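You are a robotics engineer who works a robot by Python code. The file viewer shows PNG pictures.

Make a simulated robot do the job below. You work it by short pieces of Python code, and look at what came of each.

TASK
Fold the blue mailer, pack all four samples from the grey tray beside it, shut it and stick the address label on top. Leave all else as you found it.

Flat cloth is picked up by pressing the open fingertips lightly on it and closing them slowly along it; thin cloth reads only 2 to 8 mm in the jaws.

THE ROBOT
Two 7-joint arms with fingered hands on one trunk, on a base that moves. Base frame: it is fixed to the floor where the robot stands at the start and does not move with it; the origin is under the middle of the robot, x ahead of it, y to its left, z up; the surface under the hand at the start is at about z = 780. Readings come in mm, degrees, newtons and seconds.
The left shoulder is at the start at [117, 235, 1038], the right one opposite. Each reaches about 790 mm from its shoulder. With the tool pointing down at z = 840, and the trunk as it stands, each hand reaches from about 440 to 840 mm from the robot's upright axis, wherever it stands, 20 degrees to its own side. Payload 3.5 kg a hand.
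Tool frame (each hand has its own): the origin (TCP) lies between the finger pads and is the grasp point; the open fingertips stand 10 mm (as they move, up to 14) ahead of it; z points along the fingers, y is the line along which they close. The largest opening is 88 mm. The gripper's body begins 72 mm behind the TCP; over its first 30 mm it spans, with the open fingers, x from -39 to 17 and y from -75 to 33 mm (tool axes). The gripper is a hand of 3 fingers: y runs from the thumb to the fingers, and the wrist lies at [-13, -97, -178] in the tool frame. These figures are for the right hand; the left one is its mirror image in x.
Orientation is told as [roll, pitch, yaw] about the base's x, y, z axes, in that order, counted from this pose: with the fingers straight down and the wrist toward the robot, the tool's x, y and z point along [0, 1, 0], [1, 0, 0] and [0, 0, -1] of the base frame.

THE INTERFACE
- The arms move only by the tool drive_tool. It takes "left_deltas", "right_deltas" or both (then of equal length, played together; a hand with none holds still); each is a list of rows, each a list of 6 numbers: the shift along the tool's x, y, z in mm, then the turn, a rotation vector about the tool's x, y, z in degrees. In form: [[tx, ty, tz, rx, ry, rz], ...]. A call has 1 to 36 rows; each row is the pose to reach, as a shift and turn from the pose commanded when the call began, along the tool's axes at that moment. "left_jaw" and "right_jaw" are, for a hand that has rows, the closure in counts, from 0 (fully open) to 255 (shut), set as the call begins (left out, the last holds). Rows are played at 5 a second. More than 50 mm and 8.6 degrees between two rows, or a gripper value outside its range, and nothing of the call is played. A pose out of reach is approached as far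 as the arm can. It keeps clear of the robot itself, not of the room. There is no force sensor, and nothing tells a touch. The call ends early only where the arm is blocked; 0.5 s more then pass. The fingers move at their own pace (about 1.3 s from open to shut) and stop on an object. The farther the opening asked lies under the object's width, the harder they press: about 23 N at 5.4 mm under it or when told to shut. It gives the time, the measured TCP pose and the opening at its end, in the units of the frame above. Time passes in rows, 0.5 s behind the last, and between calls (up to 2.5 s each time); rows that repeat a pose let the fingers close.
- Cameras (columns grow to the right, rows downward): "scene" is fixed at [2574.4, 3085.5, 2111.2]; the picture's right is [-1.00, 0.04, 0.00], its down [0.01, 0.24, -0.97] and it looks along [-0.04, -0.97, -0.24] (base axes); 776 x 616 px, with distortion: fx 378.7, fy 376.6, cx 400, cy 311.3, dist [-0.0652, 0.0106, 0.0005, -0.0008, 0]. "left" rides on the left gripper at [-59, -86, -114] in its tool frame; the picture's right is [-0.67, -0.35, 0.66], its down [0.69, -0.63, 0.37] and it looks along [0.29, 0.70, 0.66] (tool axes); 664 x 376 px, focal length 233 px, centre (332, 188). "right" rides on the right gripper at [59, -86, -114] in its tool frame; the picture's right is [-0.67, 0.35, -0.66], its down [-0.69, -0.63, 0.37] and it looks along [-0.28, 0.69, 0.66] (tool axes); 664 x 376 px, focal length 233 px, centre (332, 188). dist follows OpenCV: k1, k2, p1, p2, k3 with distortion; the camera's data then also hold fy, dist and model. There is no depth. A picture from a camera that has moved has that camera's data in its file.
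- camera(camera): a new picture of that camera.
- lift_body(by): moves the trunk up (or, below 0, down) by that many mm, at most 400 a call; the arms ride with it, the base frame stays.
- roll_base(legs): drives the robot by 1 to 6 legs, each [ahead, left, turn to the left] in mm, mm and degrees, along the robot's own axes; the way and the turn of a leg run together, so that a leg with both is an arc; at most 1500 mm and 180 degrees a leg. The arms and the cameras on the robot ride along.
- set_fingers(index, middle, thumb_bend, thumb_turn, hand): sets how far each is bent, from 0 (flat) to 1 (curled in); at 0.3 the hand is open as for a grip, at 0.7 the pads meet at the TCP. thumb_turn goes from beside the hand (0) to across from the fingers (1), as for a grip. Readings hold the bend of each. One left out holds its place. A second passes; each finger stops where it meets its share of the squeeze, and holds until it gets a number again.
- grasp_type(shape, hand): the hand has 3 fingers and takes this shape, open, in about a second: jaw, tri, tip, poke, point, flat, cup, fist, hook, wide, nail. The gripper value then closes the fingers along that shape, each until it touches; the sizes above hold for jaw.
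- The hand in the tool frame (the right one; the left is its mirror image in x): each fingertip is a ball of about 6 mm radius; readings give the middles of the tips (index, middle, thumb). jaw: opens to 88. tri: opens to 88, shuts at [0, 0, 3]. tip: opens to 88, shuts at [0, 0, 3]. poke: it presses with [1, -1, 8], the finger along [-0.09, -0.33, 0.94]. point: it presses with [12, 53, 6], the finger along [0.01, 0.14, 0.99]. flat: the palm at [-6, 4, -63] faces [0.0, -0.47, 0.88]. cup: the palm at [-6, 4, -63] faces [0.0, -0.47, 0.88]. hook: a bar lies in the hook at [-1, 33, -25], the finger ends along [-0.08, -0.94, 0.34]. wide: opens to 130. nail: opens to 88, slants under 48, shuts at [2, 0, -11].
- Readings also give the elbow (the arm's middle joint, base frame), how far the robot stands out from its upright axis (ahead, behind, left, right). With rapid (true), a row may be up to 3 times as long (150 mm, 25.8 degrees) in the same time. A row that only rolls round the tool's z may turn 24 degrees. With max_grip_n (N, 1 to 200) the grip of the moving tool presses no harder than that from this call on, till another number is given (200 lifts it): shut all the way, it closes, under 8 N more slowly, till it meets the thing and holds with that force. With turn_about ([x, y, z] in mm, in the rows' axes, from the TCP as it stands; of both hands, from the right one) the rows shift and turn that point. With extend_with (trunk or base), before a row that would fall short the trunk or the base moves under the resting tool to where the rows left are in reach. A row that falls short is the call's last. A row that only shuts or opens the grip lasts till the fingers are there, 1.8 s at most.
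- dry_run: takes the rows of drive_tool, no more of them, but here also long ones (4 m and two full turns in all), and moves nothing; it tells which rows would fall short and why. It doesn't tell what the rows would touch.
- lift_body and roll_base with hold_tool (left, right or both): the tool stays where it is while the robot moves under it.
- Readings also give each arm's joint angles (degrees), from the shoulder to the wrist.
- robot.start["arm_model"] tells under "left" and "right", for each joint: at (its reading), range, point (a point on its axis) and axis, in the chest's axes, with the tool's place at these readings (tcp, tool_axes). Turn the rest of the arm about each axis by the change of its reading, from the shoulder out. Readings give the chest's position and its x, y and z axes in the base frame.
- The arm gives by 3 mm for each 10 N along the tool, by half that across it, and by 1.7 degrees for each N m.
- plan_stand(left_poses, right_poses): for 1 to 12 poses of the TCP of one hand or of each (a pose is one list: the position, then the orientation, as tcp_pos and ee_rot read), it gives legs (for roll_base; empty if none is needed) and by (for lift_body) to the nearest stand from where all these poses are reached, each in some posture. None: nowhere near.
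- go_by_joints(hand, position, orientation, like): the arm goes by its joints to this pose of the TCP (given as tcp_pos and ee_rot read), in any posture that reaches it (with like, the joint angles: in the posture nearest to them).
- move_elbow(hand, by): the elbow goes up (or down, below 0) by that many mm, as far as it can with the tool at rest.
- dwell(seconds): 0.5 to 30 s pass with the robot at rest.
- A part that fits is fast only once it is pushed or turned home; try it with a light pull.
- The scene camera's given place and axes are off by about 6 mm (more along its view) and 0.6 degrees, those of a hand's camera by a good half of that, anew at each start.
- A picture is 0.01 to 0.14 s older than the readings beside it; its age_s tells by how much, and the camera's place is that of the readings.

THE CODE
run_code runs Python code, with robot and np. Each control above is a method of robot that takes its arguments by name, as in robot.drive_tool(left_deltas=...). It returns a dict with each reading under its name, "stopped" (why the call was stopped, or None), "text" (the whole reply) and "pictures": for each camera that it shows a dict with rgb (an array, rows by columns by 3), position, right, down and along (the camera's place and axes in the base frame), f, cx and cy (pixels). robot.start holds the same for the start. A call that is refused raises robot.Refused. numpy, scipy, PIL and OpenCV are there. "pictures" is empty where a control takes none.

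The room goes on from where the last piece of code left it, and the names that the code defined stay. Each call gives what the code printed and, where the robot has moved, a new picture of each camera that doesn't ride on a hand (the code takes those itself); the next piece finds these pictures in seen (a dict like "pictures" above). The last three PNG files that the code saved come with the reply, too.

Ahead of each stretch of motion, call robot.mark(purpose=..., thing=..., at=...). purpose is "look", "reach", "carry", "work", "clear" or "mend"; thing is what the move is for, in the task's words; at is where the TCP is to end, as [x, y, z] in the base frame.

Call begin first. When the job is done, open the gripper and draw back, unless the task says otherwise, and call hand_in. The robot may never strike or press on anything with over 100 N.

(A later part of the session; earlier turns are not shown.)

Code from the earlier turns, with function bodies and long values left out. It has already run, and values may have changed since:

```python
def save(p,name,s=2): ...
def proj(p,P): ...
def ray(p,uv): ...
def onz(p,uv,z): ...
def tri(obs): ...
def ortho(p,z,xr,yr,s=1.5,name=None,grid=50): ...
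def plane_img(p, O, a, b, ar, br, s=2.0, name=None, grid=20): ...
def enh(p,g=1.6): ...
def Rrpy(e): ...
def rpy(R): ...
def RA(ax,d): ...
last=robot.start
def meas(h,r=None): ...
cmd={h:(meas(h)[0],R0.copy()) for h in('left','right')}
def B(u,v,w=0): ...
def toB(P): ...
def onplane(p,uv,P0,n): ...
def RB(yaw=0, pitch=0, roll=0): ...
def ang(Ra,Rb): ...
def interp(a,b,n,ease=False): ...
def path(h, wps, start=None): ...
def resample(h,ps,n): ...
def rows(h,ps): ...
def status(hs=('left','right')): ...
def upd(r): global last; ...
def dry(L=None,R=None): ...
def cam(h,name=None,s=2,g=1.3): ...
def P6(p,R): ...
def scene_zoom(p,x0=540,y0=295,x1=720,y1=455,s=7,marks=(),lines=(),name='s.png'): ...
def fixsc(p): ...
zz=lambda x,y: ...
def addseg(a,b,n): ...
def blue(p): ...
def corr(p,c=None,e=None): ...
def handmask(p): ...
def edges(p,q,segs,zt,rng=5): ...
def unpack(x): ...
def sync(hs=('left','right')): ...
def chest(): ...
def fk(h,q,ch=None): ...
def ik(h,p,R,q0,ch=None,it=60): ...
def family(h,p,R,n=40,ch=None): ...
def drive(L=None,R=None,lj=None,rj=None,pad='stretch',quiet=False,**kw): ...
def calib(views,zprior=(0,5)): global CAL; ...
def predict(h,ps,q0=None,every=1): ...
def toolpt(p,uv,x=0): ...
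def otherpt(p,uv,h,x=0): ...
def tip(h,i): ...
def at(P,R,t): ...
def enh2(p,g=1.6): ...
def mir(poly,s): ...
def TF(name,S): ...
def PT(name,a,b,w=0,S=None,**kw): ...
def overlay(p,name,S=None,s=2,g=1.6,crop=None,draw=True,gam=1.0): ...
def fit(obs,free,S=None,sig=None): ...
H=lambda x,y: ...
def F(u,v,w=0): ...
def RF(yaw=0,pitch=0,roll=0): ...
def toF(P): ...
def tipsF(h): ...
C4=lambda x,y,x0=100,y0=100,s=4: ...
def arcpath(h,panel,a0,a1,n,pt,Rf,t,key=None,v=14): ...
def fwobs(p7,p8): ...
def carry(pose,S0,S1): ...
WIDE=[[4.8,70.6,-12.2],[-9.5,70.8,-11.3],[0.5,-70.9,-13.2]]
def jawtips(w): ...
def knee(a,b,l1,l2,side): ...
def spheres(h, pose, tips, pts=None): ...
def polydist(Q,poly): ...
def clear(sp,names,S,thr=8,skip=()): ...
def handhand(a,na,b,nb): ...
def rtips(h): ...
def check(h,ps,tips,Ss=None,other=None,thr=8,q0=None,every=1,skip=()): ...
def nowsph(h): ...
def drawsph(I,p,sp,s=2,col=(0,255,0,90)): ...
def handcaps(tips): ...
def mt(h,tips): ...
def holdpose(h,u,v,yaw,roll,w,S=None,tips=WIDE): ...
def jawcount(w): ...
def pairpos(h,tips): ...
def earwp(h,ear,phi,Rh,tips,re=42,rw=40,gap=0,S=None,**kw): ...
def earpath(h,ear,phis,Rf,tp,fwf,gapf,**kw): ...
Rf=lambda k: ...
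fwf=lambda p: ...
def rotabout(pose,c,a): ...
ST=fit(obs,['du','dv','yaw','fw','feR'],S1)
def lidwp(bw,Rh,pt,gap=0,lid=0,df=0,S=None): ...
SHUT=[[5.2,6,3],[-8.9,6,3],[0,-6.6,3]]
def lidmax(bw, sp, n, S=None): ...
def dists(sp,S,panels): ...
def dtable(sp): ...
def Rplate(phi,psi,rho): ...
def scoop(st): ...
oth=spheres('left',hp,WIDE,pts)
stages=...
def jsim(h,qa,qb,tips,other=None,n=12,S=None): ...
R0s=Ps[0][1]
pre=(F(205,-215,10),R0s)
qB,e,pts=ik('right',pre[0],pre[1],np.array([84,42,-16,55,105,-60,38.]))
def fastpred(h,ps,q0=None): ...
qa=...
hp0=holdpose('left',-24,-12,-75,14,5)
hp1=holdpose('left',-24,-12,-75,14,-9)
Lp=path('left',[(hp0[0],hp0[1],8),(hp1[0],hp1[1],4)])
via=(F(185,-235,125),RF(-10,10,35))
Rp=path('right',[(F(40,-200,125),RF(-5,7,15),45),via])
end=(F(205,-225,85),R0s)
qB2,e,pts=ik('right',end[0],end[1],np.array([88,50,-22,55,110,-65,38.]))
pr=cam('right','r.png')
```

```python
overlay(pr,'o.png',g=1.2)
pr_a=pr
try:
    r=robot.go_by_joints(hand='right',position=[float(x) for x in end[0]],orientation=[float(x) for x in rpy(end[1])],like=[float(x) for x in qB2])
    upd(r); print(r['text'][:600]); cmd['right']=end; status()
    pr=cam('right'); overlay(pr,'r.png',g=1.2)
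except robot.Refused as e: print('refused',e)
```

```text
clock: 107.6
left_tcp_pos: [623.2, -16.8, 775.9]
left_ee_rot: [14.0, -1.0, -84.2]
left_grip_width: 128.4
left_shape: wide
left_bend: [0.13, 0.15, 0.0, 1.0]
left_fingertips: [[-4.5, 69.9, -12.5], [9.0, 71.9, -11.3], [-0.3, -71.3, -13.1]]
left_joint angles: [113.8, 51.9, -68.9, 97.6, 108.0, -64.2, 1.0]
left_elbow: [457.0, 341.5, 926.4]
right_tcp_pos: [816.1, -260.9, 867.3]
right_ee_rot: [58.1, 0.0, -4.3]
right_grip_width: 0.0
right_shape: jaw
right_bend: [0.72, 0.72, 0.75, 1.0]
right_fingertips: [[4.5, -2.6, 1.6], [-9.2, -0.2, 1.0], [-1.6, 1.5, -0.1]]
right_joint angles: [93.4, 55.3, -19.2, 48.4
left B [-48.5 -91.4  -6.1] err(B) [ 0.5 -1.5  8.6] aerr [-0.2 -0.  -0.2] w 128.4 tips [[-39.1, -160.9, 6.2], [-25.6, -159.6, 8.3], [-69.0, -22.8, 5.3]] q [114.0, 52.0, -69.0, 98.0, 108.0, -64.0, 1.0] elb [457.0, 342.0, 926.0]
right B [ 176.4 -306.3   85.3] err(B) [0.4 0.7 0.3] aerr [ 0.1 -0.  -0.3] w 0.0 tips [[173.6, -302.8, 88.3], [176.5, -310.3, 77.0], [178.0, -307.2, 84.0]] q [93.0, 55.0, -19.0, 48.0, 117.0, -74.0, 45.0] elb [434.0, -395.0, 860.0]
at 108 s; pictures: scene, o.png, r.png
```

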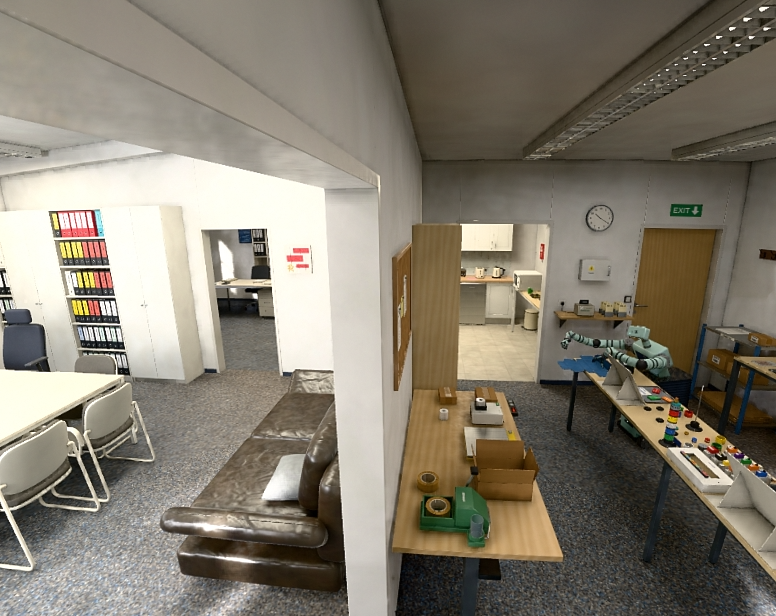

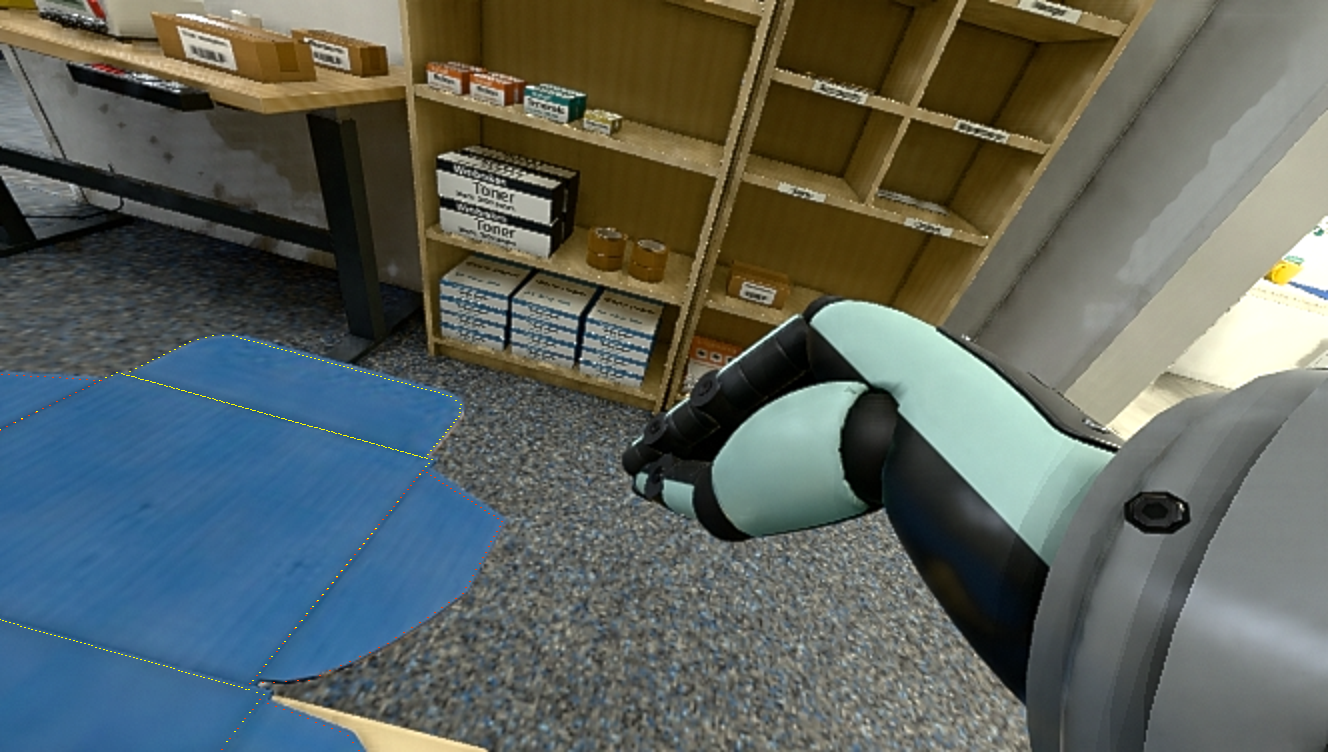

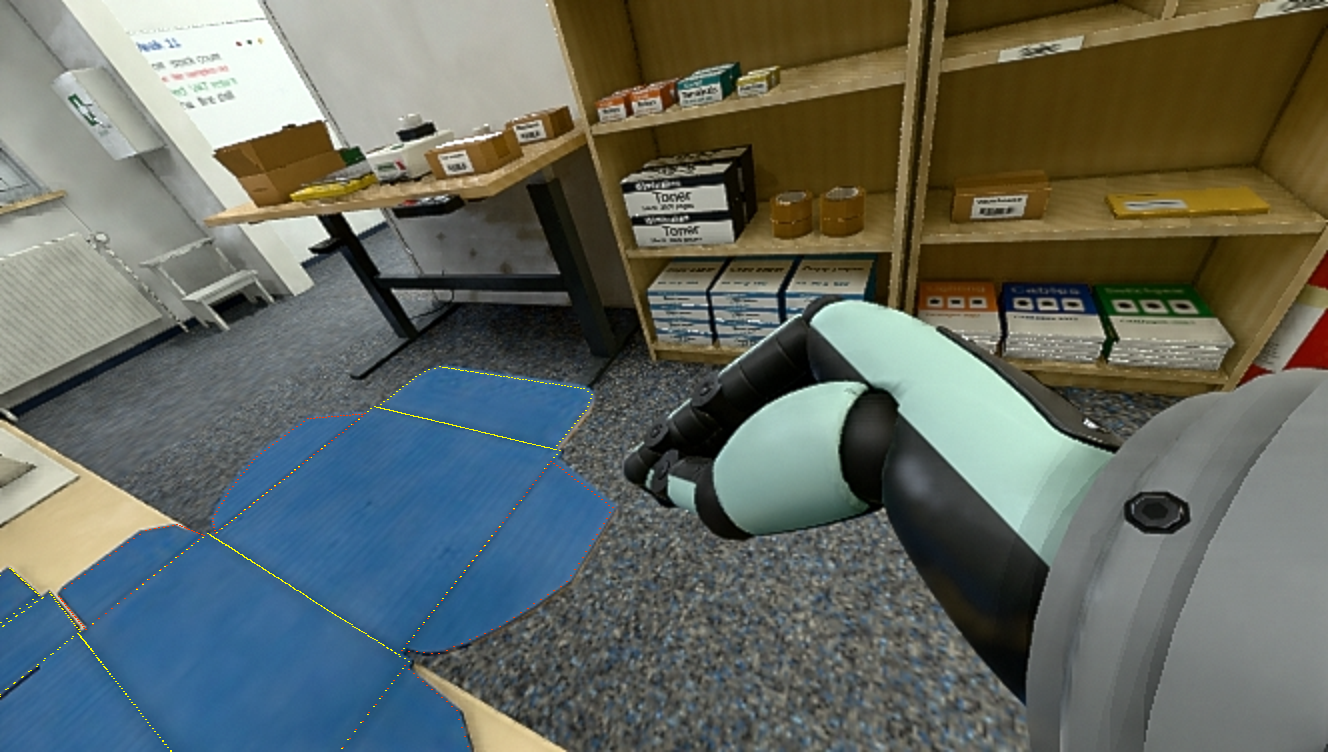

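```python
SHUT=jawtips(8.6)
Ps=[];Ss=[]
for st in stages:
    w,S,g=scoop(st); Ps.append(w); Ss.append(S)
    print(st[0],g,toF(w[0]))
app=path('right',[(F(204,-190,10),None,40),(F(203,-175,-20),None,20),(Ps[0][0],Ps[0][1],15)])
check('right',app,SHUT,thr=12)
sc=path('right',[(p,R,22) for p,R in Ps[1:]],start=Ps[0])
print(len(app),len(sc))
r=dry(R=app+sc)
check('right',Ps,SHUT,Ss,other=nowsph('left'),thr=4)
```

```text
0 18.5 [ 198.3 -148.1  -29.9]
12 10.0 [ 195.5 -146.2   13.5]
24 2.0 [ 176.1 -137.3   49.8]
36 0.0 [ 153.5 -126.1   66.3]
48 0.0 [ 134.  -114.8   72. ]
61 0.0 [ 115.9 -102.1   71.2]
75 1.0 [ 97.7 -95.2  64.4]
90 1.0 [ 80.3 -93.1  59.2]
105 0.0 [ 63.6 -93.5  57.9]
120 0.0 [ 48.9 -93.8  52.9]
132 0.0 [ 39.1 -93.9  45.7]
143 3.0 [ 33.8 -93.9  39.4]
0 [91, 53, -19, 49, 115, -71, 43]  ez 846 {} 
1 [88, 52, -20, 51, 114, -68, 41]  ez 832 {} 
2 [86, 50, -20, 51, 112, -65, 39]  ez 818 {} 
3 [85, 49, -20, 51, 111, -63, 38]  ez 810 {'idx-dfR': 9.0} 
4 [84, 47, -20, 51, 110, -61, 37]  ez 802 {'idx-dfR': 10.7} 
5 [83, 46, -21, 53, 109, -59, 38]  ez 798 {'idx-dfR': 6.2} 
6 [83, 45, -22, 54, 107, -58, 39]  ez 794 {'idx-dfR': -0.0} 
7 21
every row is in reach
right fingertips at the last pose, as now bent (base frame): [[662.0, -106.0, 818.0], [676.0, -105.0, 820.0], [669.0, -104.0, 822.0]]
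0 [83, 46, -22, 54, 107, -58, 39]  ez 795 {'idx-dfR': -0.0} (171.8, 'cam', 'mid')
1 [82, 44, -15, 54, 115, -57, 29]  ez 790 {'idx-dfR': 0.0} (174.0, 'thb', 'mid')
2 [78, 41, -7, 60, 122, -56, 16]  ez 769 {'thb-dfR': 1.6, 'idx-dfR': 0.3} (158.2, 'thb', 'mid')
3 [77, 36, 1, 60, 131, -63, -1]  ez 752 {'thb-dfR': 0.1, 'idx-dfR': 0.0} (140.0, 'thb', 'mid')
4 [80, 33, 5, 54, 139, -76, -14]  ez 757 {'idx-lid': 1.8, 'thb-dfR': 2.5, 'idx-dfR': 0.0} (124.5, 'thb', 'mid')
5 [84, 32, 4, 50, 142, -88, -21]  ez 775 {'thb-bw': 3.4, 'thb-lid': 3.2, 'idx-lid': 0.0, 'thb-beR': 0.4, 'thb-dfR': 3.2, 'idx-dfR': 0.6} (109.3, 'thb', 'mid')
6 [89, 34, 0, 46, 144, -101, -24]  ez 801 {'idx-lid': -0.2, 'idx-dfR': -0.0, 'palm-dfR': 1.9} (92.7, 'thb', 'mid')
7 [90, 36, -5, 54, 139, -106, -24]  ez 809 {'idx-bw': 1.0, 'idx-lid': 0.1, 'idx-dfR': 1.3, 'palm-dfR': -0.5} (72.0, 'idx', 'mid')
8 [87, 39, -6, 66, 134, -104, -23]  ez 800 {'idx-bw': -0.0, 'idx-lid': 1.1} (54.7, 'idx', 'mid')
9 [84, 40, -7, 75, 130, -102, -21]  ez 791 {'thb-bw': 2.2, 'idx-bw': 0.0, 'idx-lid': 2.7, 'thb-beR': 3.2} (39.1, 'idx', 'mid')
10 [83, 41, -8, 79, 128, -101, -19]  ez 785 {'thb-bw': -0.1, 'idx-bw': 0.0, 'thb-beR': 1.3} (28.0, 'idx', 'mid')
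11 [82, 41, -8, 80, 129, -101, -18]  ez 781 {'thb-bw': 0.2, 'idx-bw': 3.0, 'thb-beR': 1.8} (22.1, 'idx', 'mid')
at 108 s; pictures: scene
```

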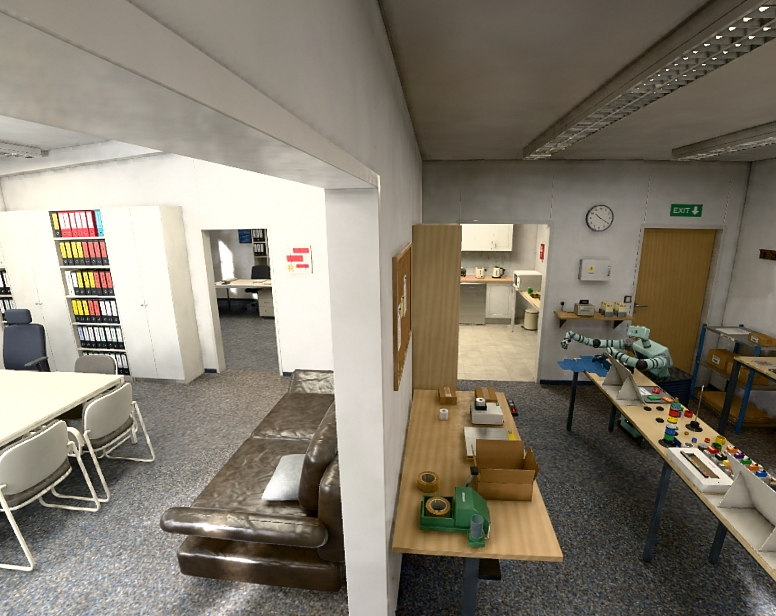

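```python
robot.mark(purpose='work',thing='blue mailer: fold the back wall up',at=[float(x) for x in Ps[-1][0]])
sc=path('right',[(p,R,18) for p,R in Ps[1:4]],start=Ps[0])
r=drive(R=app+sc,rj=230)
pr=cam('right'); pl=cam('left')
overlay(pr,'r.png',S=Ss[3],g=1.2); overlay(pl,'l.png',S=Ss[3],g=1.3)
print(tipsF('left'),tipsF('right'))
```

```text
{"right joints allow a turn about the tool's z of": [120.0, -30.0]}
t 111.1
right B [ 128.4 -208.5   66.8] err(B) [ 2.  -1.2  0.5] aerr [ 0.2  0.  -0.3] w 8.8 tips [[133.5, -202.8, 75.8], [141.6, -204.0, 64.6], [120.4, -209.2, 60.9]] q [77.0, 35.0, 3.0, 61.0, 128.0, -64.0, 1.0] elb [418.0, -336.0, 749.0]
[[-12.9, -83.1, 4.6], [1.4, -80.1, 8.3], [-45.2, 54.7, 5.3]] [[160.5, -121.6, 75.8], [168.6, -122.6, 64.6], [147.6, -128.2, 60.9]]
at 111 s; pictures: scene, r.png, l.png
```

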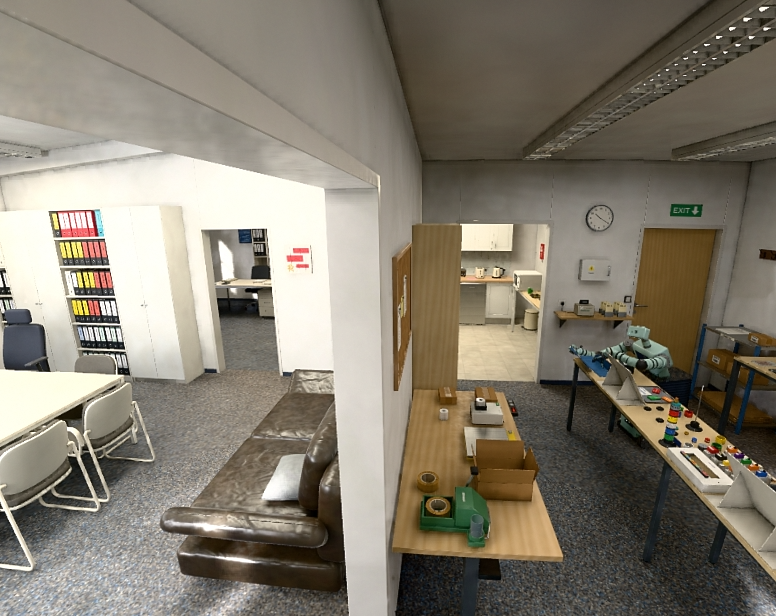

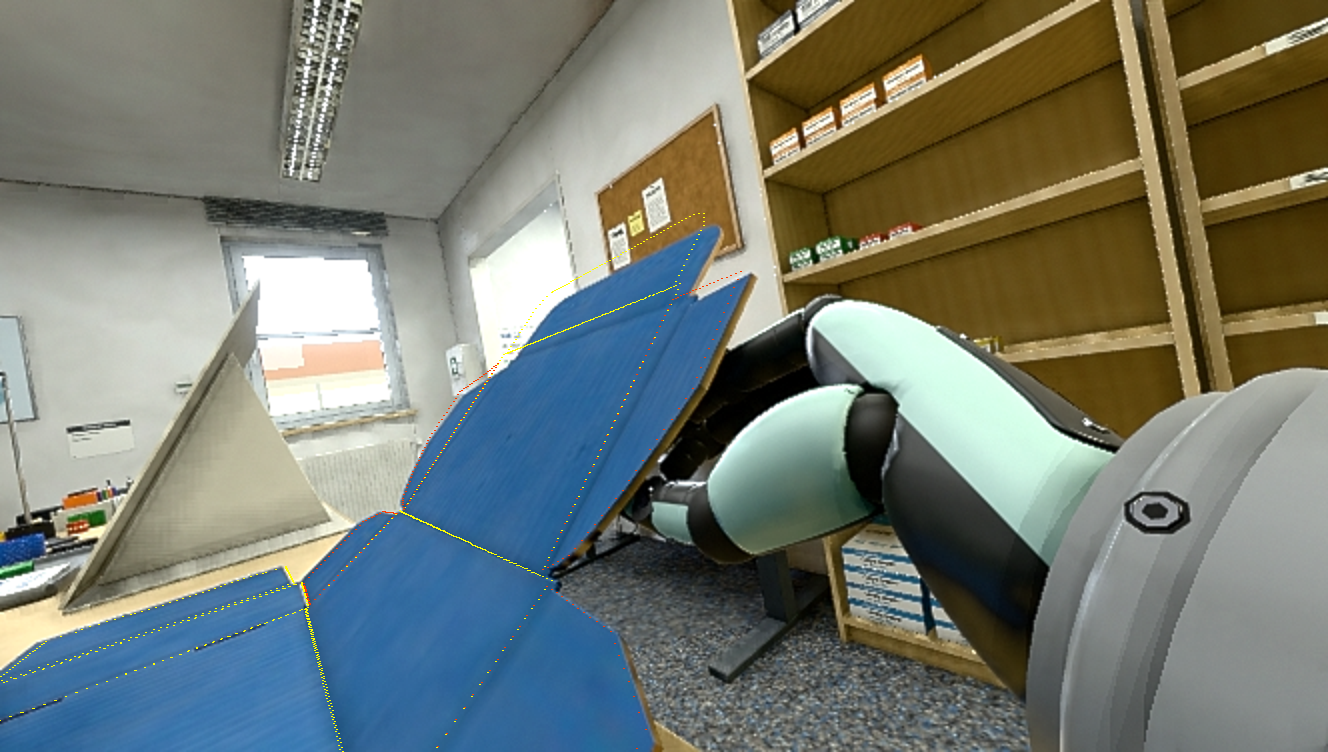

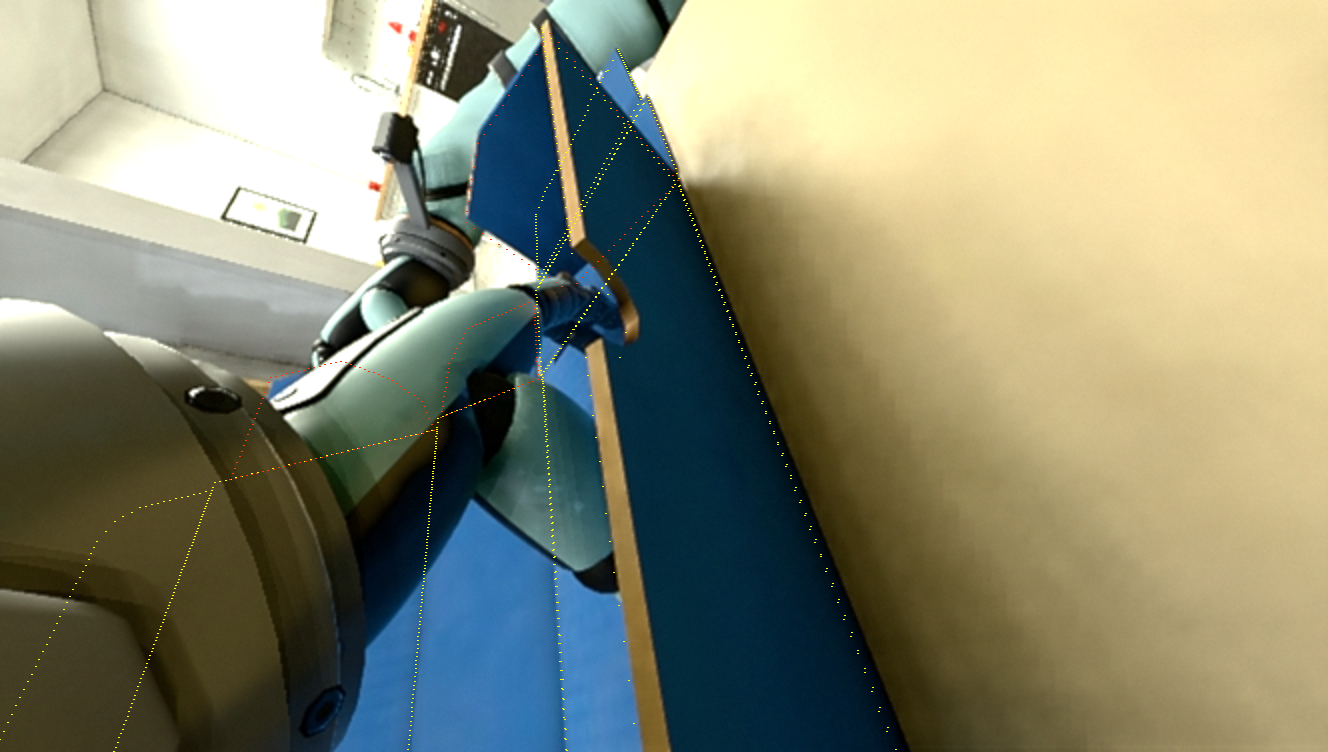

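```python
sc=path('right',[(p,R,14) for p,R in Ps[4:8]])
r=drive(R=sc)
pr=cam('right'); pl=cam('left')
overlay(pr,'r.png',S=Ss[7],g=1.2); overlay(pl,'l.png',S=Ss[7],g=1.3)
print(tipsF('left'),tipsF('right'))
```

```text
{"right joints allow a turn about the tool's z of": [180.0, -20.0]}
t 113.6
right B [  55.  -172.8   60.7] err(B) [1.2 0.1 1.5] aerr [-0.2  0.  -0. ] w 9.2 tips [[49.7, -163.5, 65.5], [63.3, -161.8, 63.6], [55.3, -180.3, 52.5]] q [90.0, 36.0, -2.0, 56.0, 138.0, -108.0, -22.0] elb [452.0, -319.0, 810.0]
[[-13.7, -83.3, 6.0], [0.3, -79.7, 8.5], [-46.8, 54.2, 7.1]] [[76.0, -83.8, 65.5], [89.6, -81.8, 63.6], [81.9, -100.5, 52.5]]
at 114 s; pictures: scene, r.png, l.png
```

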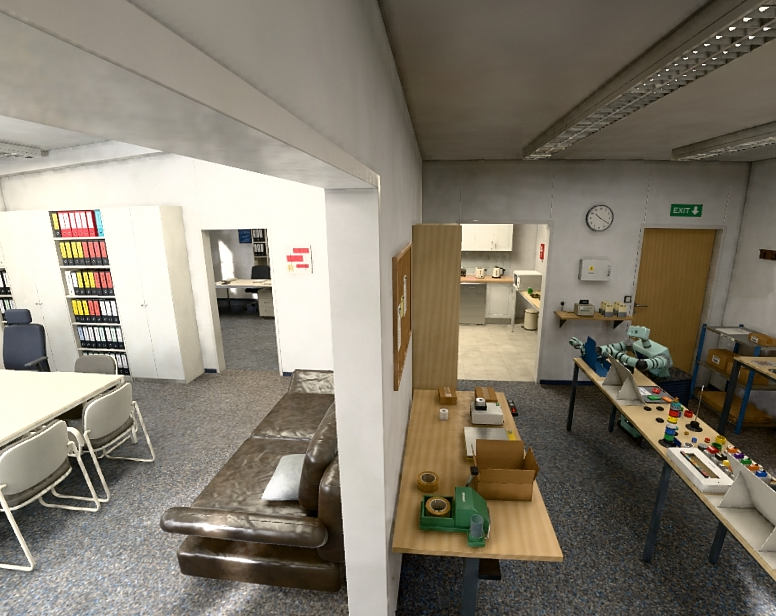

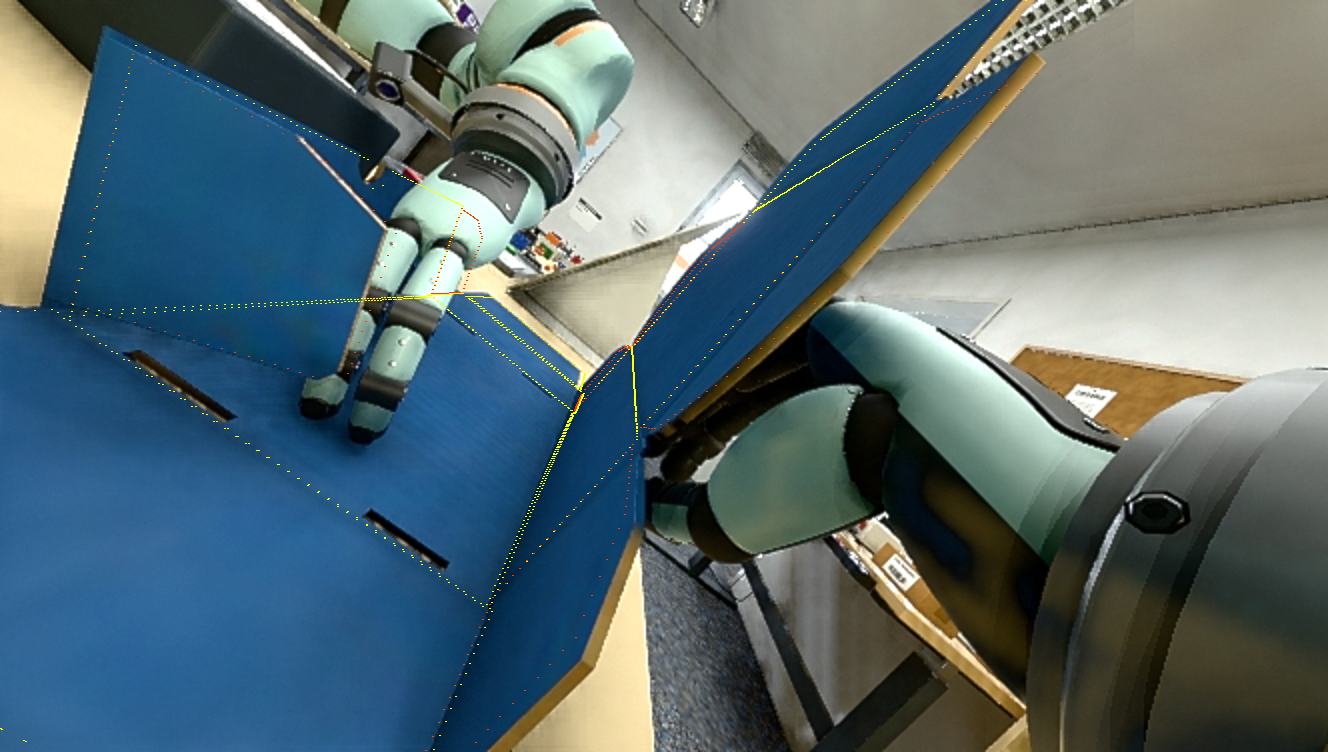

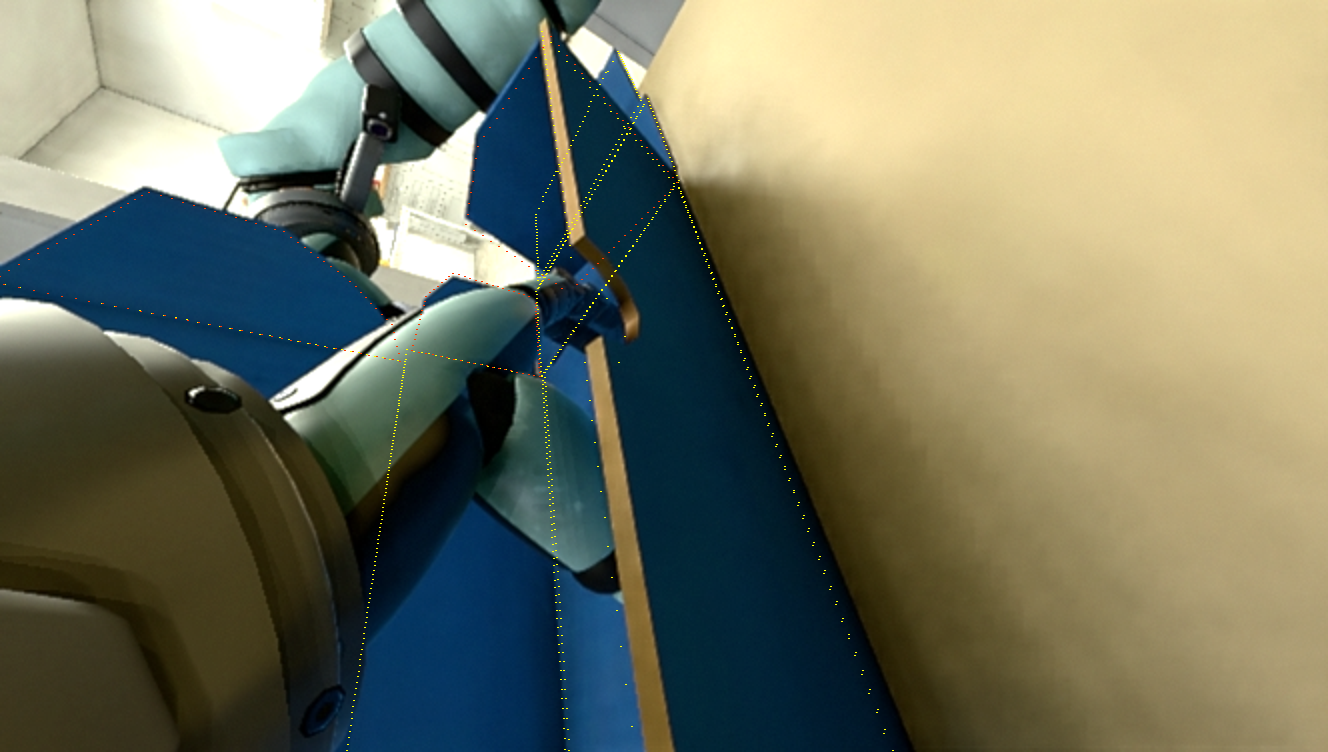

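```python
sc=path('right',[(p,R,10) for p,R in Ps[8:11]])
r=drive(R=sc)
pr=cam('right'); pl=cam('left')
overlay(pr,'r.png',S=Ss[10],g=1.2); overlay(pl,'l.png',S=Ss[10],g=1.3)
status(['left']); print(tipsF('left'),tipsF('right'))
```

```text
{"right joints allow a turn about the tool's z of": [150.0, -50.0]}
t 115.3
right B [  12.6 -173.1   49.6] err(B) [ 0.  -0.2  3.9] aerr [ 0.1 -0.2 -0.4] w 9.1 tips [[6.4, -162.0, 51.5], [20.6, -161.7, 51.9], [15.3, -180.6, 43.8]] q [82.0, 40.0, -6.0, 80.0, 128.0, -103.0, -17.0] elb [434.0, -350.0, 781.0]
left B [-49.6 -92.3  -7.3] err(B) [-0.6 -2.4  7.4] aerr [ 0.  -0.2  0. ] w 129.1 tips [[-40.0, -162.1, 4.0], [-27.0, -159.2, 6.0], [-70.1, -23.6, 4.4]] q [114.0, 52.0, -69.0, 98.0, 108.0, -64.0, 2.0] elb [459.0, 342.0, 926.0]
[[-13.7, -84.0, 4.0], [-0.7, -80.9, 6.0], [-46.3, 53.9, 4.4]] [[32.7, -83.1, 51.5], [46.9, -82.5, 51.9], [41.9, -101.5, 43.8]]
at 115 s; pictures: scene, r.png, l.png
```

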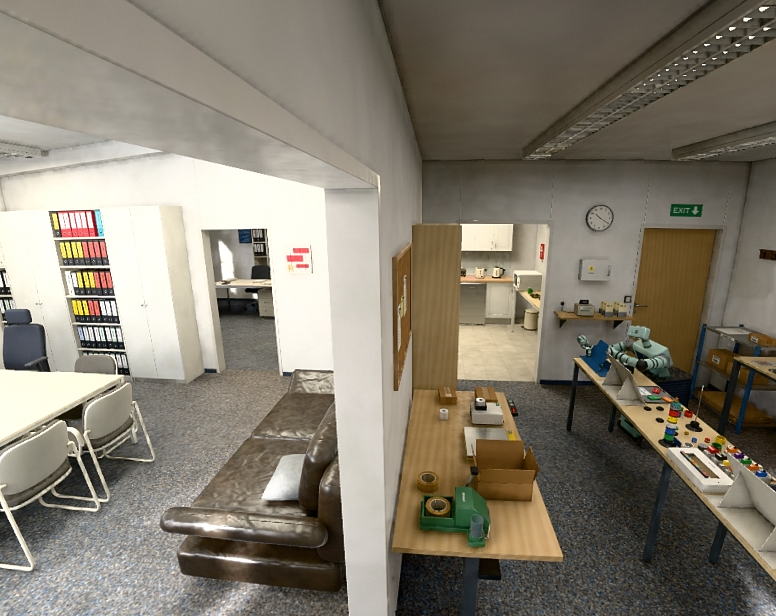

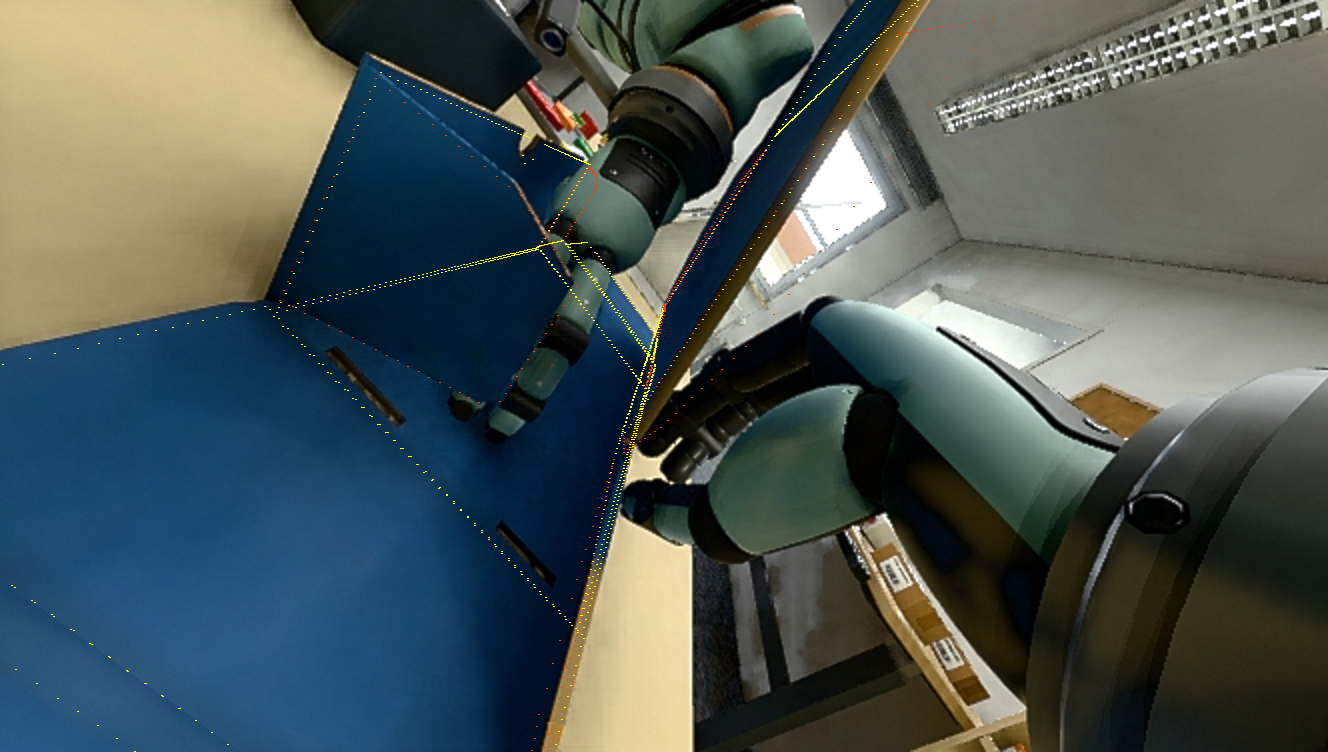

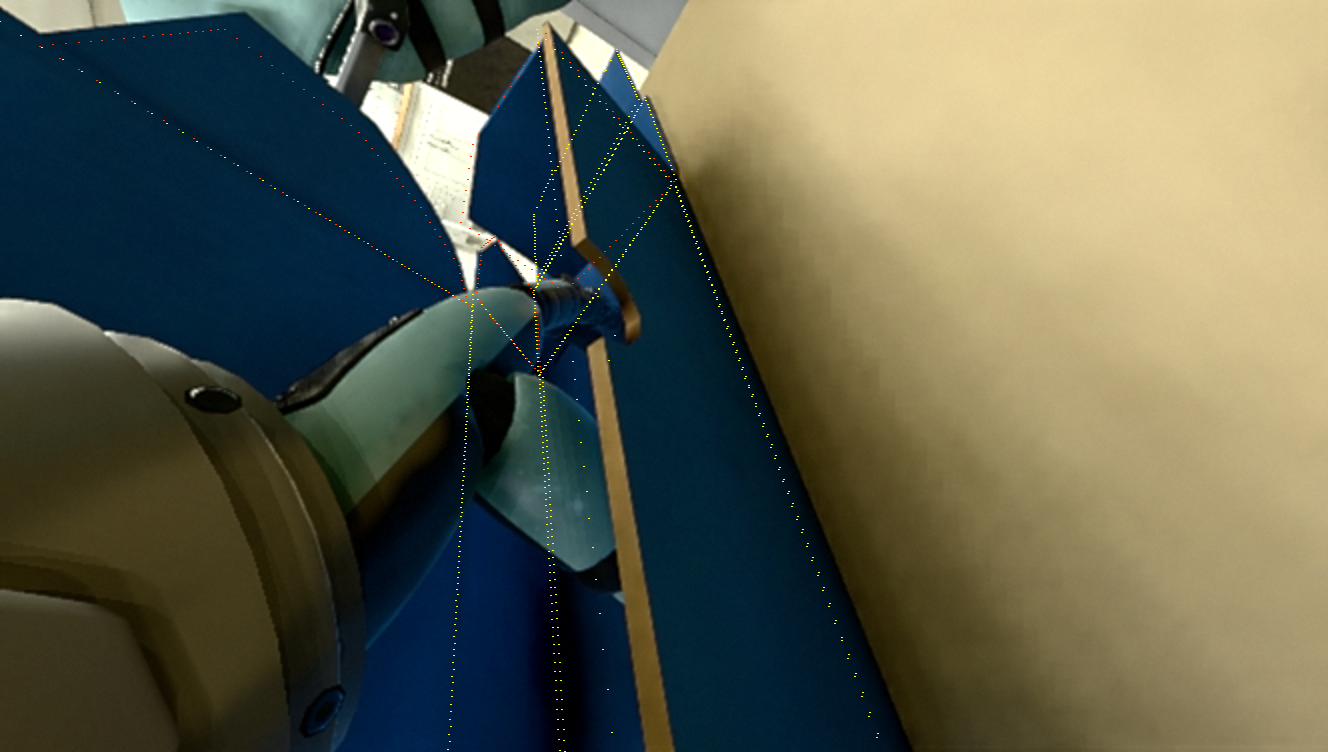

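```python
sc=path('right',[(F(35.5,-94,39),Ps[11][1],4),(F(33,-94,34),None,3)])
r=drive(R=sc)
pr=cam('right'); pl=cam('left')
overlay(pr,'r.png',S=Ss[11],g=1.2); overlay(pl,'l.png',S=Ss[11],g=1.3)
status(['left']); print(tipsF('left'),tipsF('right'))
```

```text
{"right joints allow a turn about the tool's z of": [150.0, -50.0]}
t 116.6
right B [   7.5 -174.1   42.1] err(B) [ 1.  -1.1  8.1] aerr [ 0.4 -0.4 -0.3] w 7.9 tips [[1.6, -162.3, 44.3], [15.5, -162.6, 44.2], [11.2, -180.5, 37.4]] q [81.0, 40.0, -6.0, 81.0, 129.0, -103.0, -16.0] elb [429.0, -351.0, 776.0]
left B [-49.8 -92.3  -7.3] err(B) [-0.8 -2.4  7.4] aerr [ 0.1 -0.2  0. ] w 129.2 tips [[-40.2, -162.2, 3.9], [-27.2, -159.3, 5.9], [-70.3, -23.7, 4.5]] q [114.0, 52.0, -69.0, 98.0, 108.0, -64.0, 2.0] elb [460.0, 337.0, 924.0]
[[-13.9, -84.1, 3.9], [-0.9, -81.0, 5.9], [-46.5, 53.8, 4.5]] [[27.9, -83.4, 44.3], [41.8, -83.5, 44.2], [37.9, -101.5, 37.4]]
at 117 s; pictures: scene, r.png, l.png
```

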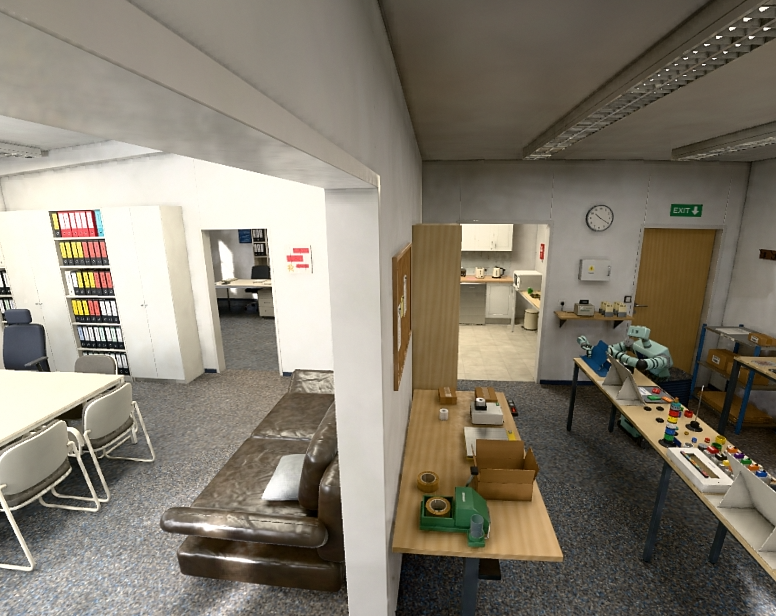

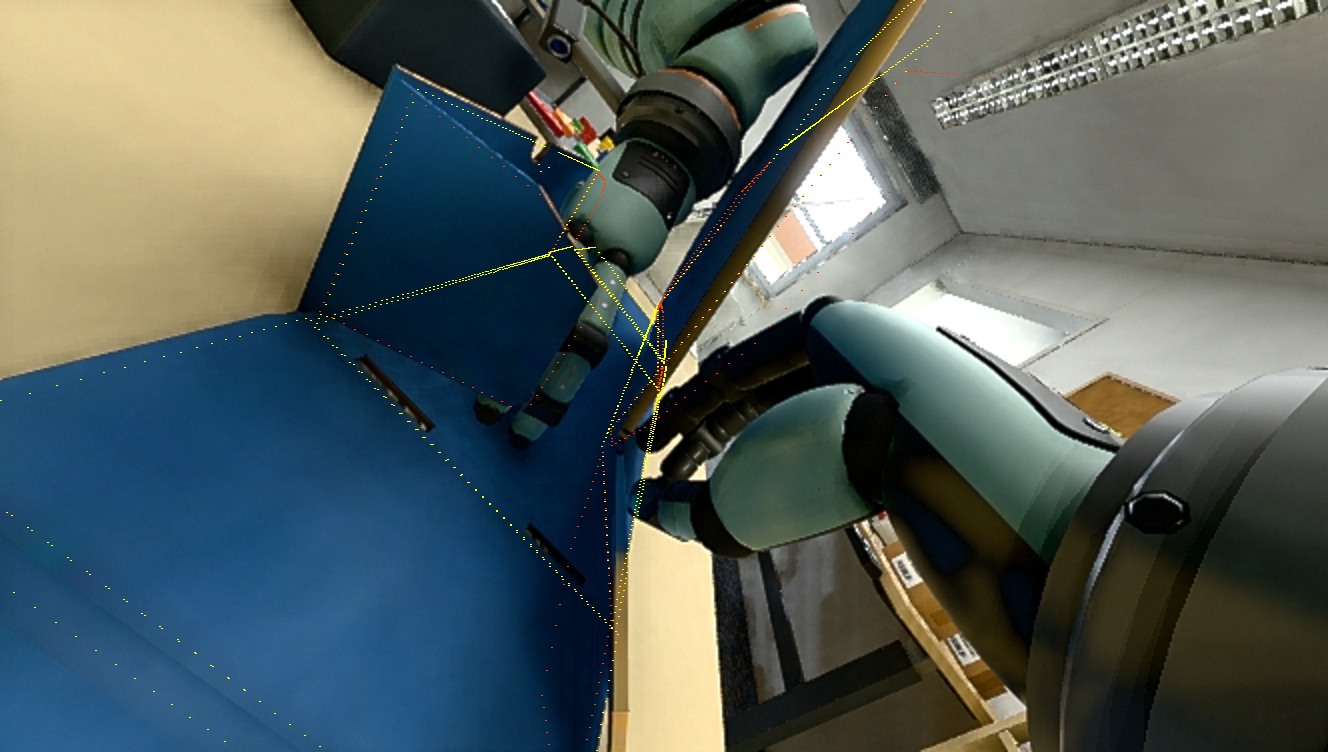

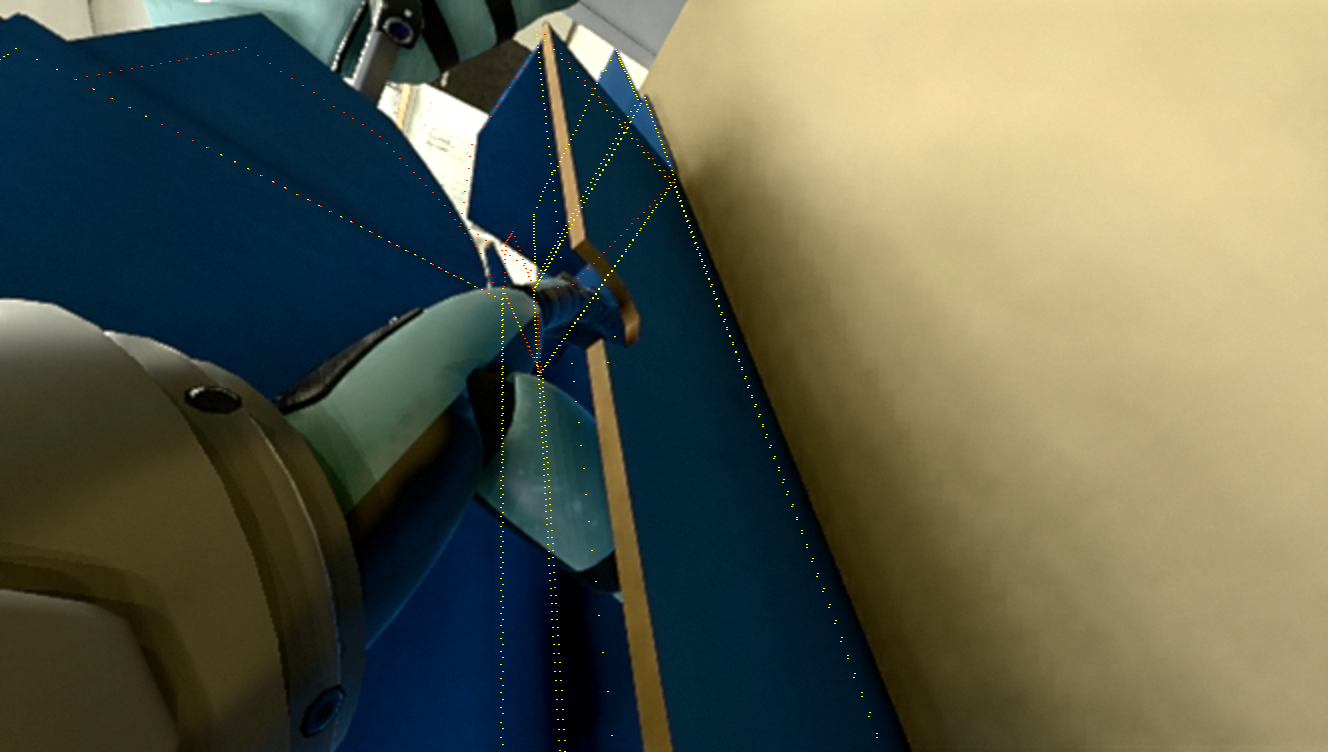

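```python
def earpose(h,ear,phi,R,tips,re=46,rw=27,gap=0,S=None,**kw):
    S=dict(S or ST,**kw); S[ear]=phi; su=-1 if ear[0]=='f' else 1; sv=1 if ear[-1]=='L' else -1
    Re,t=TF(ear,S); n=-Re[:,2]; c0=t+Re@np.array([su*(66+rw),sv*(109+re),-2]); tc=mt(h,tips).mean(0)
    for g in np.arange(40,0,-0.25):
        p=at(c0+n*g,R,tc); sp,nm=spheres(h,(p,R),tips)
        if dists(sp,S,[ear])[ear][np.isin(nm,['idx','mid','thb'])].min()<=0: break
    return (p+n*gap,R),S
def Rear(phi): return RF(np.interp(phi,[0,60,110,165],[100,92,80,66]),48,np.interp(phi,[0,90,165],[-10,-6,0]))
phis=[0,15,30,45,60,75,90,105,120,135,150,165]
Pe=[];Se=[]
for ph in phis:
    w,S=earpose('right','beR',ph,Rear(ph),SHUT,bw=78,gap=6 if ph==0 else 0); Pe.append(w); Se.append(S); print(ph,toF(w[0]))
check('right',Pe,SHUT,Se,other=nowsph('left'),thr=8)
```

```text
0 [ 104.6 -159.3   17.6]
15 [  83.9 -164.6   22. ]
30 [  67.4 -164.6   25.5]
45 [  51.4 -159.    28.9]
60 [  38.8 -149.6   31.5]
75 [  30.1 -139.    33.3]
90 [  24.7 -126.    34.4]
105 [  23.  -112.9   34.8]
120 [  23.9 -101.3   34.6]
135 [ 27.4 -90.3  33.8]
150 [ 33.9 -80.1  32.4]
165 [ 42.9 -71.9  30.5]
0 [83, 37, 7, 49, 142, -110, -42]  ez 779 {'idx-beR': 5.7, 'thb-TABLE': 0.3} (109.5, 'idx', 'mid')
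1 [76, 38, 8, 61, 141, -105, -38]  ez 755 {'idx-beR': -0.0, 'thb-TABLE': 4.7} (97.8, 'idx', 'mid')
2 [72, 38, 9, 70, 139, -101, -35]  ez 738 {'idx-beR': -0.1, 'thb-tsR': 7.1, 'thb-iwR': 6.9} (87.6, 'idx', 'mid')
3 [69, 38, 9, 78, 136, -97, -32]  ez 725 {'idx-beR': -0.1} (75.0, 'idx', 'mid')
4 [66, 37, 10, 84, 133, -93, -29]  ez 715 {'idx-beR': -0.1, 'mid-beR': 7.3} (62.0, 'idx', 'mid')
5 [64, 36, 10, 90, 127, -88, -26]  ez 704 {'idx-beR': -0.1, 'mid-beR': 4.9} (49.8, 'idx', 'mid')
6 [62, 34, 9, 95, 121, -84, -24]  ez 695 {'idx-beR': -0.2, 'mid-beR': 2.0} (36.8, 'idx', 'mid')
7 [62, 33, 8, 98, 115, -80, -21]  ez 690 {'idx-beR': 0.6, 'mid-beR': -0.0} (25.9, 'idx', 'mid')
8 [62, 32, 7, 100, 109, -77, -18]  ez 686 {'idx-beR': 3.4, 'mid-beR': -0.1} (19.9, 'idx', 'mid')
9 [62, 30, 6, 102, 103, -74, -15]  ez 682 {'idx-beR': 6.2, 'mid-beR': -0.0} (20.0, 'idx', 'mid')
10 [62, 29, 5, 102, 98, -71, -13]  ez 680 {'mid-beR': -0.1, 'fore-iwR': 6.6} (21.7, 'thb', 'mid')
11 [63, 27, 4, 102, 92, -69, -11]  ez 678 {'mid-beR': -0.2, 'fore-iwR': -2.1} (23.4, 'thb', 'mid')
at 117 s; pictures: none, as the robot has not moved
```

```python
def Rear(phi): return RF(np.interp(phi,[0,60,110,165],[98,92,82,70]),np.interp(phi,[0,30,90,165],[45,40,24,20]),np.interp(phi,[0,90,165],[-8,-6,0]))
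def mkear(bw=78,S=None):
    Pe=[];Se=[]
    for ph in phis:
        w,S_=earpose('right','beR',ph,Rear(ph),SHUT,bw=bw,rw=np.interp(ph,[0,60],[36,28]),gap=7 if ph==0 else 0,S=S); Pe.append(w); Se.append(S_)
    return Pe,Se
Pe,Se=mkear(76)
check('right',Pe,SHUT,Se,other=nowsph('left'),thr=8)
rel=path('right',[(Ps[10][0],Ps[10][1],14),(Ps[9][0],Ps[9][1],16),(Ps[8][0],Ps[8][1],18),(F(81,-95,56),RF(93,34,-8),18),(F(98,-108,48),RF(96,39,-8),18),(Pe[0][0],Pe[0][1],25)])
print(len(rel)); check('right',rel[-5:],SHUT,dict(ST,bw=76),thr=8)
robot.mark(purpose='reach',thing='blue mailer: back right ear',at=[float(x) for x in Pe[0][0]])
r=drive(R=rel)
pr=cam('right'); pl=cam('left')
S1=dict(ST,bw=76)
overlay(pr,'r.png',S=S1,g=1.2); overlay(pl,'l.png',S=S1,g=1.3)
status(['left']); print(tipsF('left'),tipsF('right'))
```

```text
0 [84, 38, 5, 50, 140, -110, -39]  ez 788 {'idx-beR': 5.7} (111.8, 'idx', 'mid')
1 [79, 40, 5, 62, 139, -106, -34]  ez 769 {'idx-beR': -0.1} (99.9, 'idx', 'mid')
2 [76, 41, 5, 70, 136, -104, -30]  ez 760 {'idx-beR': -0.2} (91.0, 'idx', 'mid')
3 [74, 43, 3, 77, 133, -102, -26]  ez 757 {'idx-beR': -0.0} (81.1, 'idx', 'mid')
4 [73, 44, 1, 83, 130, -100, -21]  ez 758 {'idx-beR': -0.0, 'mid-beR': 6.4} (69.3, 'idx', 'mid')
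5 [73, 46, -1, 89, 125, -97, -15]  ez 761 {'idx-beR': -0.0, 'mid-beR': 2.9} (56.2, 'idx', 'mid')
6 [74, 47, -4, 93, 120, -96, -8]  ez 768 {'idx-beR': 0.4, 'mid-beR': -0.1} (42.1, 'idx', 'mid')
7 [75, 46, -6, 95, 116, -94, -4]  ez 769 {'idx-beR': 3.7, 'mid-beR': -0.0} (29.7, 'idx', 'mid')
8 [76, 45, -8, 96, 112, -92, 1]  ez 770 {'idx-beR': 6.5, 'mid-beR': -0.1} (20.8, 'idx', 'mid')
9 [78, 44, -10, 95, 108, -91, 4]  ez 773 {'idx-beR': 7.5, 'mid-beR': -0.2} (19.8, 'idx', 'mid')
10 [79, 43, -12, 94, 105, -90, 8]  ez 776 {'mid-beR': -0.0} (26.5, 'thb', 'mid')
11 [81, 42, -14, 93, 102, -90, 10]  ez 779 {'mid-beR': -0.0} (30.6, 'thb', 'mid')
10
0 [85, 36, 1, 65, 126, -100, -29]  ez 784 {'thb-bw': 5.5, 'idx-bw': -7.3, 'mid-bw': 7.1, 'idx-lid': -5.9, 'mid-lid': -5.9, 'palm-lid': 6.2, 'thb-beR': -4.3, 'thb-dfR': 0.2, 'idx-dfR': 1.6, 'mid-dfR': -9.1, 'palm-dfR': -12.7} 
1 [86, 35, 2, 60, 129, -102, -33]  ez 789 {'idx-bw': -0.3, 'idx-lid': -8.8, 'mid-lid': 5.6, 'thb-beR': 2.4, 'idx-beR': 4.4, 'idx-dfR': -9.2, 'mid-dfR': -2.5, 'palm-dfR': -7.0} 
2 [85, 36, 4, 57, 133, -105, -35]  ez 787 {'idx-bw': 5.7, 'thb-beR': 7.3, 'idx-beR': 2.1, 'idx-dfR': -9.3, 'mid-dfR': 2.6, 'palm-dfR': -5.8} 
3 [84, 37, 5, 54, 136, -107, -37]  ez 786 {'idx-beR': 2.7} 
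4 [84, 38, 7, 50, 140, -111, -39]  ez 787 {'idx-beR': 5.7} 
{"right joints allow a turn about the tool's z of": [200.0, -20.0]}
t 119.1
right B [  78.6 -238.1   26.2] err(B) [0.4 1.5 0.7] aerr [-0.  -0.  -0.2] w 7.8 tips [[73.0, -228.4, 30.1], [86.8, -228.0, 31.7], [78.8, -243.9, 15.6]] q [83.0, 38.0, 6.0, 52.0, 140.0, -109.0, -38.0] elb [436.0, -345.0, 785.0]
left B [-49.4 -92.6  -7.4] err(B) [-0.4 -2.7  7.3] aerr [ 0.1 -0.1  0. ] w 129.5 tips [[-40.6, -162.6, 4.7], [-25.9, -160.7, 6.5], [-69.8, -23.9, 4.4]] q [114.0, 52.0, -69.0, 98.0, 108.0, -64.0, 2.0] elb [460.0, 337.0, 924.0]
[[-14.3, -84.5, 4.7], [0.4, -82.3, 6.5], [-46.0, 53.6, 4.4]] [[100.5, -148.3, 30.1], [114.3, -147.6, 31.7], [106.5, -163.6, 15.6]]
at 119 s; pictures: scene, r.png, l.png
```

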